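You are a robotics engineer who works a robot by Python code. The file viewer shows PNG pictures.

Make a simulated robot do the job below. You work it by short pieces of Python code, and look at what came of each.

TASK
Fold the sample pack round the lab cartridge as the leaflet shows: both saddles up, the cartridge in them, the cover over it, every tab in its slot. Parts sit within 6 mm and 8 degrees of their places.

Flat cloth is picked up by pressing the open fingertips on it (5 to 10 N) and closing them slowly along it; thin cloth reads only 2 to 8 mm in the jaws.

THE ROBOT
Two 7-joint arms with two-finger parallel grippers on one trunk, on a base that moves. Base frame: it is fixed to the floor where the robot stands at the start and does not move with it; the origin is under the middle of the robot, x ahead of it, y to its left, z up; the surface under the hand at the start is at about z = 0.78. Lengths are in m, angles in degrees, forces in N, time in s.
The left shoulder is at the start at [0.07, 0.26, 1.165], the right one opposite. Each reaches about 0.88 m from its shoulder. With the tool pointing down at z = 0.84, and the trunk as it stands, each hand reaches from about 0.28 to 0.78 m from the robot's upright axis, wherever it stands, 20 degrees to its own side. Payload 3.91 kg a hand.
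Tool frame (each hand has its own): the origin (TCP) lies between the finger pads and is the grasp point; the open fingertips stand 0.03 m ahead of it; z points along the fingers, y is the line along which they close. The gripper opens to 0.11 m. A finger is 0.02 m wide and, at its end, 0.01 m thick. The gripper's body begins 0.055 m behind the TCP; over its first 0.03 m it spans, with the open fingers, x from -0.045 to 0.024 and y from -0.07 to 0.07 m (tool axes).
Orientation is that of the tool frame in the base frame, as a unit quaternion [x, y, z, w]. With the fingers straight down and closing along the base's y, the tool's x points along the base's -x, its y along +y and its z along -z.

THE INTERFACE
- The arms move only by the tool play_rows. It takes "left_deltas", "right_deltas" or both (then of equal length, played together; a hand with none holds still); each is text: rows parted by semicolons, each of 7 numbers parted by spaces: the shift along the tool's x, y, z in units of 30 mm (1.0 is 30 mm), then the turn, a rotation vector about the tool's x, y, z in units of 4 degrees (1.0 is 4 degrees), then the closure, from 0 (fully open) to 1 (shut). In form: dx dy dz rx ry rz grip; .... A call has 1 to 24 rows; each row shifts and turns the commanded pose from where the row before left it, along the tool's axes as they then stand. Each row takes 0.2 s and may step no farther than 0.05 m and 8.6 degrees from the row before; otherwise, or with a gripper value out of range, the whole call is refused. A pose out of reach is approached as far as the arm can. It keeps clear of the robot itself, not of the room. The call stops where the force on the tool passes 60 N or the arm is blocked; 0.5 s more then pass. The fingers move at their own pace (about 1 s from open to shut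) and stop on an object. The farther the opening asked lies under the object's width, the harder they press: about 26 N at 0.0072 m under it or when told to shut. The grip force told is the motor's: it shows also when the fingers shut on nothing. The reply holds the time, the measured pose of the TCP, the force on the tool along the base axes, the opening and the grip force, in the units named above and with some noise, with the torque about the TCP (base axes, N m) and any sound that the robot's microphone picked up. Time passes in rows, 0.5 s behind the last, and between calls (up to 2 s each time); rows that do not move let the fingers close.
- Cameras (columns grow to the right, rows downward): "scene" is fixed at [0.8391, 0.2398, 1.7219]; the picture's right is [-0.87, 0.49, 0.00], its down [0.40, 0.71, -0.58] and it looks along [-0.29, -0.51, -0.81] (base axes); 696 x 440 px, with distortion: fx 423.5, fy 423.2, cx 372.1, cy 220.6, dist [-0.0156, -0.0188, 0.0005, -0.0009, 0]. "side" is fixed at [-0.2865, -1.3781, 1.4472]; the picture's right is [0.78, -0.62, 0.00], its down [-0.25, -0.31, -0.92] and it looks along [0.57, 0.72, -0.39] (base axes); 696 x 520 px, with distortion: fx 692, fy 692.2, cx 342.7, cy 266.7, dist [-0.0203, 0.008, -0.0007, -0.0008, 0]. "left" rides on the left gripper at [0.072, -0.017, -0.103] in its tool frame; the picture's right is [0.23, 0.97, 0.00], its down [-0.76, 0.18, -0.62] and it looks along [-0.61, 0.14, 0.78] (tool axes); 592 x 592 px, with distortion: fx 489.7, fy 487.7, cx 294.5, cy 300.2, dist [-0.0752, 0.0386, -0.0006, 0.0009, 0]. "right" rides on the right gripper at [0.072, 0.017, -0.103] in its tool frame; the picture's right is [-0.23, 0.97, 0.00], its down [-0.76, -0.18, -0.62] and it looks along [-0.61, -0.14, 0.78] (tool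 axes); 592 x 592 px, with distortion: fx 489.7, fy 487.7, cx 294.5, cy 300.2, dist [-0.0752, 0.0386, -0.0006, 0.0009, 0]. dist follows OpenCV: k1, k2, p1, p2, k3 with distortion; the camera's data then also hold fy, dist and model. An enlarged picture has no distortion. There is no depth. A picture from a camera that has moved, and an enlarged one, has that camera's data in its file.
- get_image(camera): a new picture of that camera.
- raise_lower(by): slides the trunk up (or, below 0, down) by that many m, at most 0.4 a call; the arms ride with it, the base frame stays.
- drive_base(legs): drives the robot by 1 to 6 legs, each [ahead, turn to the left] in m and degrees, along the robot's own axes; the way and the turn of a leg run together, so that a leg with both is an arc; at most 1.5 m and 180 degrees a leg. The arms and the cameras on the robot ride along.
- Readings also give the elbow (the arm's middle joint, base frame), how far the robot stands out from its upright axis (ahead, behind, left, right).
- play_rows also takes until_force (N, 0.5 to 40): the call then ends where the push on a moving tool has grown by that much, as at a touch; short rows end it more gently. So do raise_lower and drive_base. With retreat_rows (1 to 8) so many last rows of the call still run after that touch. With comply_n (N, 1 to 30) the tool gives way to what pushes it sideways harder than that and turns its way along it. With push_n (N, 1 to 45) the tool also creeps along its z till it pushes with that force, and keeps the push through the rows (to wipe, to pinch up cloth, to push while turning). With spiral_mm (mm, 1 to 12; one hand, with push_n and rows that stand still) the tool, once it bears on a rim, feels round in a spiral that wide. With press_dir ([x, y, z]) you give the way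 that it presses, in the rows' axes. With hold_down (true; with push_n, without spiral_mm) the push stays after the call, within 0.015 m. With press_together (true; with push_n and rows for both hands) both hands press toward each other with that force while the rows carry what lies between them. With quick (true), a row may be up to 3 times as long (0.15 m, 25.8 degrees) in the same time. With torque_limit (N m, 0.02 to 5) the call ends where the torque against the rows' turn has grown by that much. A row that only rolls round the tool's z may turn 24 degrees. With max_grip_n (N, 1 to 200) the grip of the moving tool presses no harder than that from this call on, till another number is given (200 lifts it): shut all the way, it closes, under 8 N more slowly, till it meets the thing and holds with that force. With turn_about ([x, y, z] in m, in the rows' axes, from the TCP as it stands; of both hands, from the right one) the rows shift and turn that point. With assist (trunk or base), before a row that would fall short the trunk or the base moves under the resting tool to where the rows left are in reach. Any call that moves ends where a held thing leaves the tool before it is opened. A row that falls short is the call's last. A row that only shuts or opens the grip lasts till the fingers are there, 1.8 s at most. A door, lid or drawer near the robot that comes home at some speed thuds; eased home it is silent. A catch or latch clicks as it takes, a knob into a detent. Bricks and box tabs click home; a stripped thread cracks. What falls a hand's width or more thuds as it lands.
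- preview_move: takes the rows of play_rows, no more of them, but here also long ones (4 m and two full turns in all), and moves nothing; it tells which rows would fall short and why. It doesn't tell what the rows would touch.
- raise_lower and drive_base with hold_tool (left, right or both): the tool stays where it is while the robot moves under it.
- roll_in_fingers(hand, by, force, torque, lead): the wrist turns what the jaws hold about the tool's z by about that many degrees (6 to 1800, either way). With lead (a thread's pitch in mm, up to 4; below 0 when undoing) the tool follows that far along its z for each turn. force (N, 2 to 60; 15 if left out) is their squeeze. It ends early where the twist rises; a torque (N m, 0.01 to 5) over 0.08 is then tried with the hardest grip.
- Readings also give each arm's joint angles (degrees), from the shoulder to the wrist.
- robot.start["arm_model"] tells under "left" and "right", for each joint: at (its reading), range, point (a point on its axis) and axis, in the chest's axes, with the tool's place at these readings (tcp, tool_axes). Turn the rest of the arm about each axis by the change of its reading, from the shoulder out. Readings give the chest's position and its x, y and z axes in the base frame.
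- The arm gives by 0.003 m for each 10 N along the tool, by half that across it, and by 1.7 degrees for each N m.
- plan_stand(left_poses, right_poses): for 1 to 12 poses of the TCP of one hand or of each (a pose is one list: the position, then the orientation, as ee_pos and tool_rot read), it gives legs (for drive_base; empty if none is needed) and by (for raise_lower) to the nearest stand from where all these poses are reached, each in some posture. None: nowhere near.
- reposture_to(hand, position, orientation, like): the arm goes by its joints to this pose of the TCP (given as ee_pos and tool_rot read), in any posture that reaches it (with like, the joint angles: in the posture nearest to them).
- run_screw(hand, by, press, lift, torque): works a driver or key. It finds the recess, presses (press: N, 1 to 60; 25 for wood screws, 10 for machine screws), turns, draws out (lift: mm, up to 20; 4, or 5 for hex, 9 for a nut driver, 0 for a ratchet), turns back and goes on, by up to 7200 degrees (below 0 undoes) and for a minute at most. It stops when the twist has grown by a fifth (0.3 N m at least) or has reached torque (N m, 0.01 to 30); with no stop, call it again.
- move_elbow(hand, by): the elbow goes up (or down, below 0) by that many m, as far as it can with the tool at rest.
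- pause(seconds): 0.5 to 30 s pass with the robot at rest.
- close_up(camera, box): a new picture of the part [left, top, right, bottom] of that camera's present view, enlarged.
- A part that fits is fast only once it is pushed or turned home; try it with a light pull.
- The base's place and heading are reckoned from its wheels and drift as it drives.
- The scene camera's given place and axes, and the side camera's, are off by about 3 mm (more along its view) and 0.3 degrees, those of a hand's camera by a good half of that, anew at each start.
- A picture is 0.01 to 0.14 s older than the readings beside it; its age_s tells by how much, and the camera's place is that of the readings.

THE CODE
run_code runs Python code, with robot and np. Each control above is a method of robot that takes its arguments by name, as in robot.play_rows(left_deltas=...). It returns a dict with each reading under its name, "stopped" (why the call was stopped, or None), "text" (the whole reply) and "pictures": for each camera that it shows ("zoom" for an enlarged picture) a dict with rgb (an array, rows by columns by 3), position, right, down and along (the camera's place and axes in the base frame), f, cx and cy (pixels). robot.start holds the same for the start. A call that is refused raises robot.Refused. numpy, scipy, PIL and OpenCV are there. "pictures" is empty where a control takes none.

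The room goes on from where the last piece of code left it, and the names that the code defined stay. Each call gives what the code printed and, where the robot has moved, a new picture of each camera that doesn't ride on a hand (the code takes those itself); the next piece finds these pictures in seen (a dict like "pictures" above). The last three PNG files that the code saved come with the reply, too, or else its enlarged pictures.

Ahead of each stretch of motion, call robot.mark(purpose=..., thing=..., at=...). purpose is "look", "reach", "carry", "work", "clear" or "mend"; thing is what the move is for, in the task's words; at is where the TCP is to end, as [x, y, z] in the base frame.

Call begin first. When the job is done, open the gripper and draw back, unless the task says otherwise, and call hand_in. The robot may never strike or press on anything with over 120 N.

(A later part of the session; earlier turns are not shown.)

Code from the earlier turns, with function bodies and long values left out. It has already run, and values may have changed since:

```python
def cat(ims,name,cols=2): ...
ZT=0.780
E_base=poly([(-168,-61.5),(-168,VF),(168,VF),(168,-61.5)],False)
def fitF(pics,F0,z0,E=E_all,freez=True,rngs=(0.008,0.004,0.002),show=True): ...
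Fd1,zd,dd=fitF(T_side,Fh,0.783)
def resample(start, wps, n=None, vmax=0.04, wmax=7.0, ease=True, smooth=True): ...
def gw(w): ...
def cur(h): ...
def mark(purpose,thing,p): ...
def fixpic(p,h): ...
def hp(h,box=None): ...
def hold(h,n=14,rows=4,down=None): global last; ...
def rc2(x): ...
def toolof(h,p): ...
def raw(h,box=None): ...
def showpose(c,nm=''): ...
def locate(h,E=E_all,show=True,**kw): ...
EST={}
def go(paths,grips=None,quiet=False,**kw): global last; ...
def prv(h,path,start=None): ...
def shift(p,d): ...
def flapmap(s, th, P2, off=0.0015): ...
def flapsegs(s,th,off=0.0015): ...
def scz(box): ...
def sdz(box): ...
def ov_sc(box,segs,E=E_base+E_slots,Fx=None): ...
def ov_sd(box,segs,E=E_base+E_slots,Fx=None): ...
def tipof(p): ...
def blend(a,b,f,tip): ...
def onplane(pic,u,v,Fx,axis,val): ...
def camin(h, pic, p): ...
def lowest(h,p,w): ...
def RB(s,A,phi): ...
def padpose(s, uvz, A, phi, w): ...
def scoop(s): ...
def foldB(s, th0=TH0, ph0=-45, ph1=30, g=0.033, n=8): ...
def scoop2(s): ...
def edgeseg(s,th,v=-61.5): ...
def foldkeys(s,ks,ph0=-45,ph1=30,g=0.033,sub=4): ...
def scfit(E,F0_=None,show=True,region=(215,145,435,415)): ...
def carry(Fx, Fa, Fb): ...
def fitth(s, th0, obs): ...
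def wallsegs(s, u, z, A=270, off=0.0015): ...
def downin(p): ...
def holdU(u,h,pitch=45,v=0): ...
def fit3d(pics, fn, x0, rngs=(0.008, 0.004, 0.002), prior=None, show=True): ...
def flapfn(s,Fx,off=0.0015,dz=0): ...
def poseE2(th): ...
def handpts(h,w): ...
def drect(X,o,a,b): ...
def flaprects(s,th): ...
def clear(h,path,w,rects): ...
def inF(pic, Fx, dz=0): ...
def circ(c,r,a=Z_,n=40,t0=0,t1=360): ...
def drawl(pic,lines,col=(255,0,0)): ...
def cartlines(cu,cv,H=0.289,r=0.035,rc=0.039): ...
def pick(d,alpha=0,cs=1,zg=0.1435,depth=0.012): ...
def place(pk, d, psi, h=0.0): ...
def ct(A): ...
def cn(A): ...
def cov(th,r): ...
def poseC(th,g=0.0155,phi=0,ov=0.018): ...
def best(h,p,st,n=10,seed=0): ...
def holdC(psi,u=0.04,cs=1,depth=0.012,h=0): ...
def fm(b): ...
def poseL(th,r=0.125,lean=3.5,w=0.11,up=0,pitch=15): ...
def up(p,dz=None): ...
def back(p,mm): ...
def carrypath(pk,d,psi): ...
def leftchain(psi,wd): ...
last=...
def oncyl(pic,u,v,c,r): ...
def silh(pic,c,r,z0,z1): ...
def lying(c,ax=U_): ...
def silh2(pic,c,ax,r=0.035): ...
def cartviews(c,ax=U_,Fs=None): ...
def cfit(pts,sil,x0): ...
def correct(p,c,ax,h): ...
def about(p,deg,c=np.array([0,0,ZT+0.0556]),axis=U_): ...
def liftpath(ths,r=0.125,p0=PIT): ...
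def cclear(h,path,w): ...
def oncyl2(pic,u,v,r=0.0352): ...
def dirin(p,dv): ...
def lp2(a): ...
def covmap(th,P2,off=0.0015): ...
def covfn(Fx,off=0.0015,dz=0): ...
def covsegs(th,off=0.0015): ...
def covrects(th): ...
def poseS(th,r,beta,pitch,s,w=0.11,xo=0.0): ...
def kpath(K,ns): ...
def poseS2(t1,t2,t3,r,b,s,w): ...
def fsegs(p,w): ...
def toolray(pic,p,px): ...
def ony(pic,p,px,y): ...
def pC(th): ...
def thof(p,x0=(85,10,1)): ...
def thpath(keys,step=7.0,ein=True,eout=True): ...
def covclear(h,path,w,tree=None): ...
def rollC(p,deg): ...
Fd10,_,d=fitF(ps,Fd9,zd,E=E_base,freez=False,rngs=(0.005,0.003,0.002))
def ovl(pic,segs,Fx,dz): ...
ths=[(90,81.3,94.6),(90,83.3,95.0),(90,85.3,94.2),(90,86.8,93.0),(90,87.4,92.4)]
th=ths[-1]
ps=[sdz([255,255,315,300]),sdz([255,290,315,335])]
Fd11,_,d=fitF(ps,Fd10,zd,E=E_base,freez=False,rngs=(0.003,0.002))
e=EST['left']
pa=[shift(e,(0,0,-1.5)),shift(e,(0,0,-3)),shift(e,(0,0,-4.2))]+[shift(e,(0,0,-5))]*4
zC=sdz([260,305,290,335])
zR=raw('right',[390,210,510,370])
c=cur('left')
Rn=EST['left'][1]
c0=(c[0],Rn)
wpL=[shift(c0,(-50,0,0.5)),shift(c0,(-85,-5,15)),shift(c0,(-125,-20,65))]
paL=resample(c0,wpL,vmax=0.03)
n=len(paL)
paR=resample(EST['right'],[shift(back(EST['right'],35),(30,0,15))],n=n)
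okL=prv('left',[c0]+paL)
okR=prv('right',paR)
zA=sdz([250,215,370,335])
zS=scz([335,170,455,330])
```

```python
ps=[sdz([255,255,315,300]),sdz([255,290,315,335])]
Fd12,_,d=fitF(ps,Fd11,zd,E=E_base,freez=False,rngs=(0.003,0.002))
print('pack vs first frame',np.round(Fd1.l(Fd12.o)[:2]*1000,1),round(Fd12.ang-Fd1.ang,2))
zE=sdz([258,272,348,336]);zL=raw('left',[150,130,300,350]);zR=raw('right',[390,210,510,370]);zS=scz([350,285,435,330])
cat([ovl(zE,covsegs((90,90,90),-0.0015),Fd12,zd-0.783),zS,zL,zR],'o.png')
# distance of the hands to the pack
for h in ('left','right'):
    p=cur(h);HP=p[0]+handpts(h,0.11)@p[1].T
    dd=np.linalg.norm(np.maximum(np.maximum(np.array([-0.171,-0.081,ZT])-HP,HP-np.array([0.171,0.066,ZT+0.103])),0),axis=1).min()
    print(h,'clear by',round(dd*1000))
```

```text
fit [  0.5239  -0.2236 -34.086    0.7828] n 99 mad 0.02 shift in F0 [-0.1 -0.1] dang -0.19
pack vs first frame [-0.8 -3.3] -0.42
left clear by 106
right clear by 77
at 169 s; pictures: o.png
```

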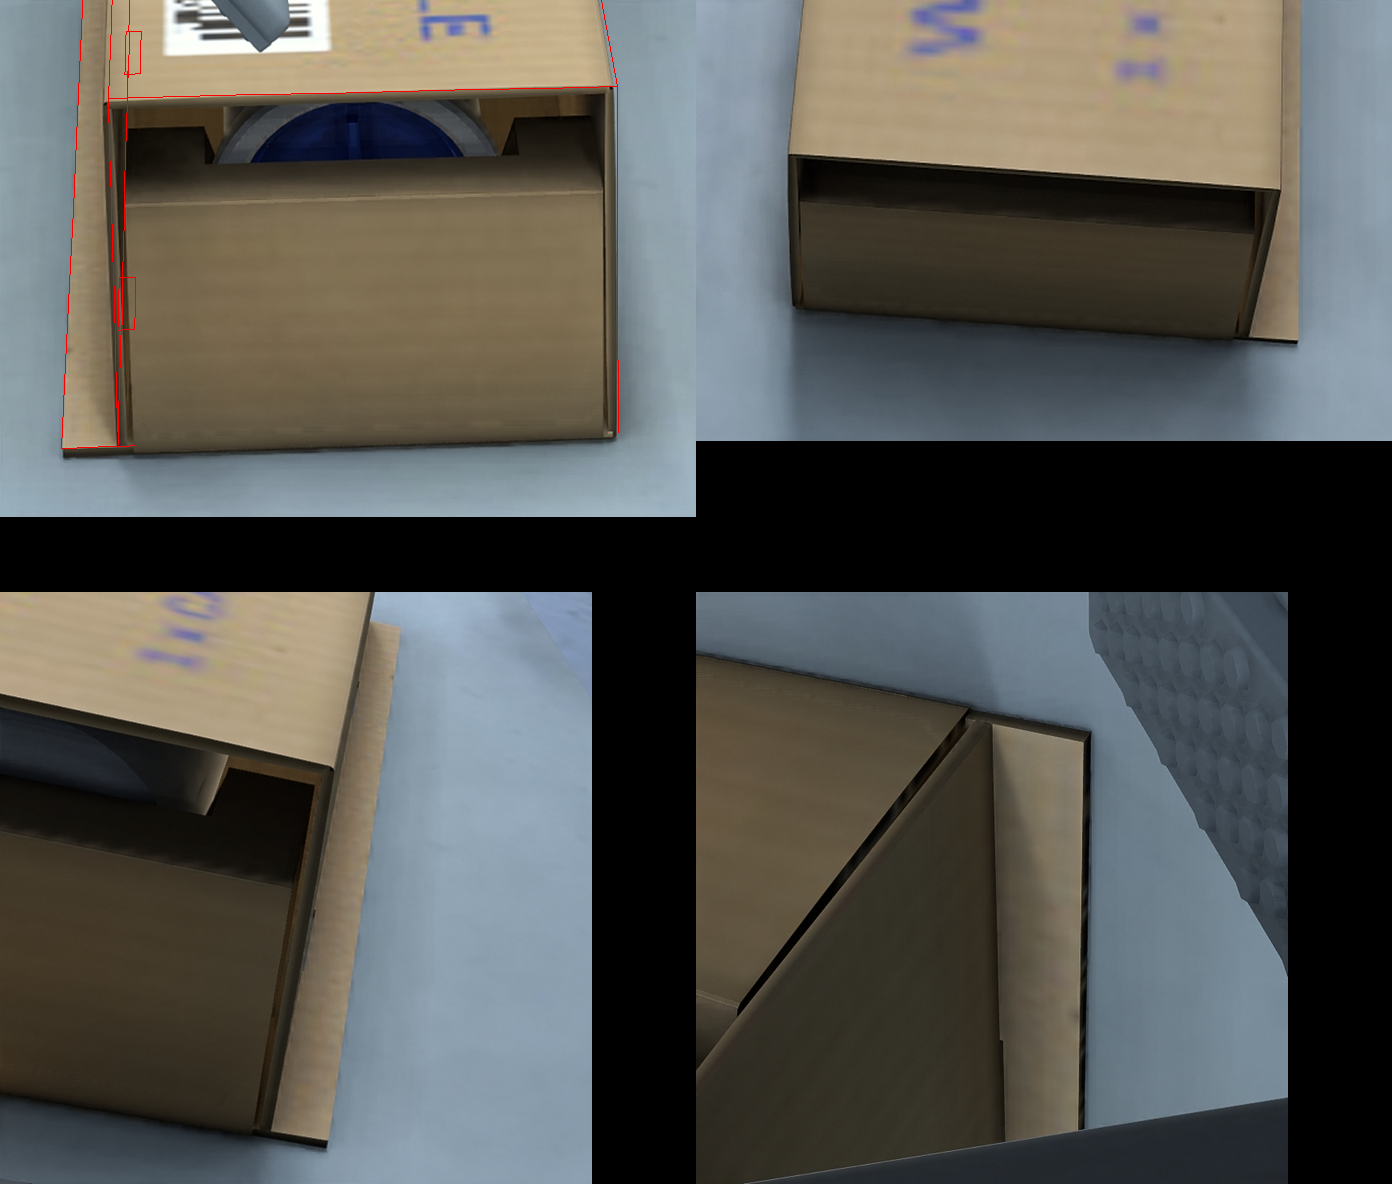

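```python
paR=resample(EST['right'],[shift(EST['right'],(60,15,0))],n=4)
if prv('right',paR):
    mark('clear','sample pack',paR[-1])
    r=go({'right':paR},grips={'right':0})
zA=sdz([250,215,370,335]);zS=scz([240,20,460,330])
cat([zA,zS],'o.png')
```

```text
right every row is in reach
t 170.0 stopped None
  left tip [-270.4  -86.   147.9] z [ 1.    -0.    -0.008] x [ 0.008 -0.001  1.   ] f [-0.7 -0.4  1. ] tq [0.01 0.03 0.01] w 0.1095 gf 0.0 q [  70.   64. -112.   74.   50.   81.  -80.]
  right tip [309.5 -55.1 121.4] z [-0.011  0.618 -0.786] x [ 1.     0.017 -0.001] f [ 0.  -0.4 -0.4] tq [ 0.    0.   -0.01] w 0.1098 gf 0.0 q [ 118.   22. -131.  142.  -68.  -40.  118.]
   ["right joints allow a turn about the tool's z of: [50.0, -290.0]"]
   err right [-0.2  0.9 -4.6] [0.19 0.07 0.95]
at 170 s; pictures: scene, side, o.png
```

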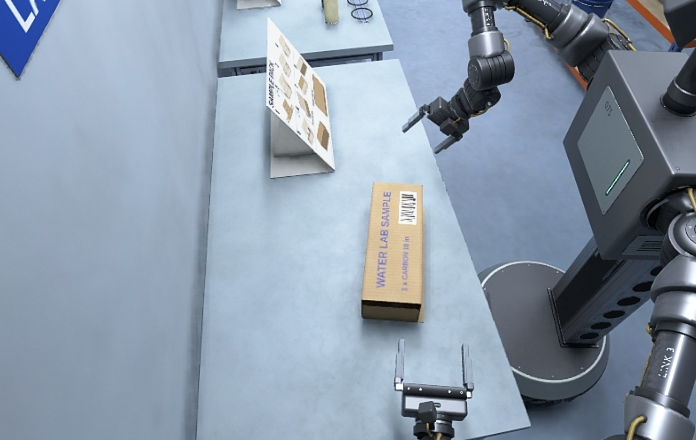

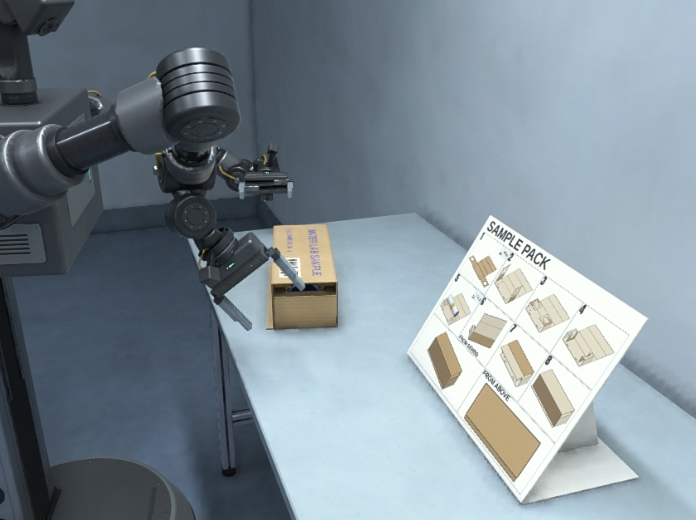

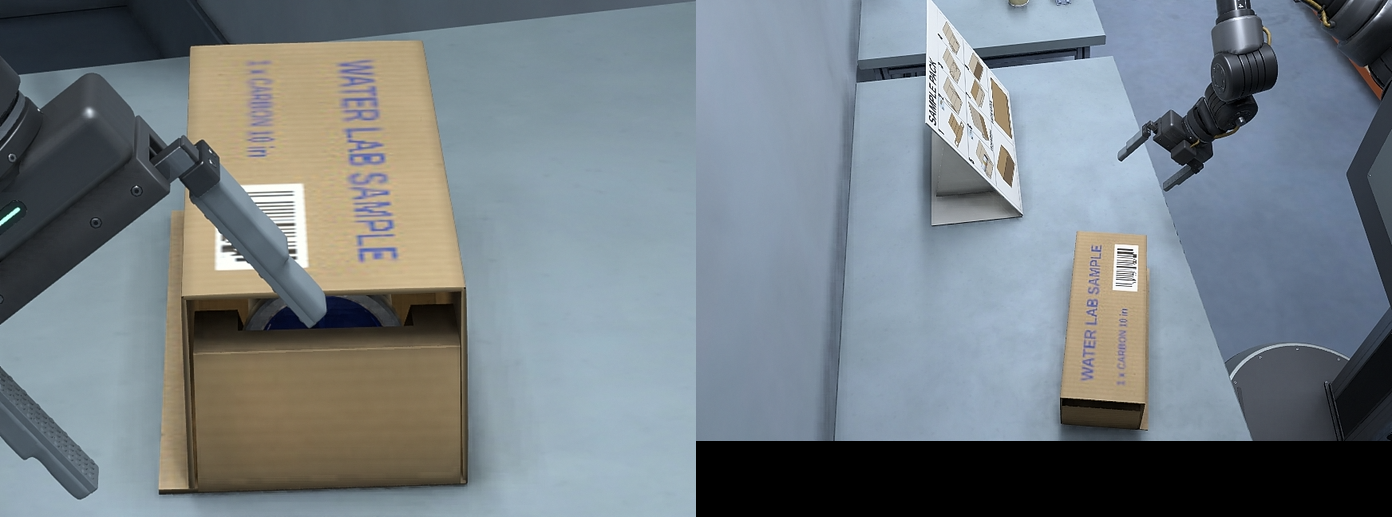

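Request:
hand_in()

```text
Handed in.
```

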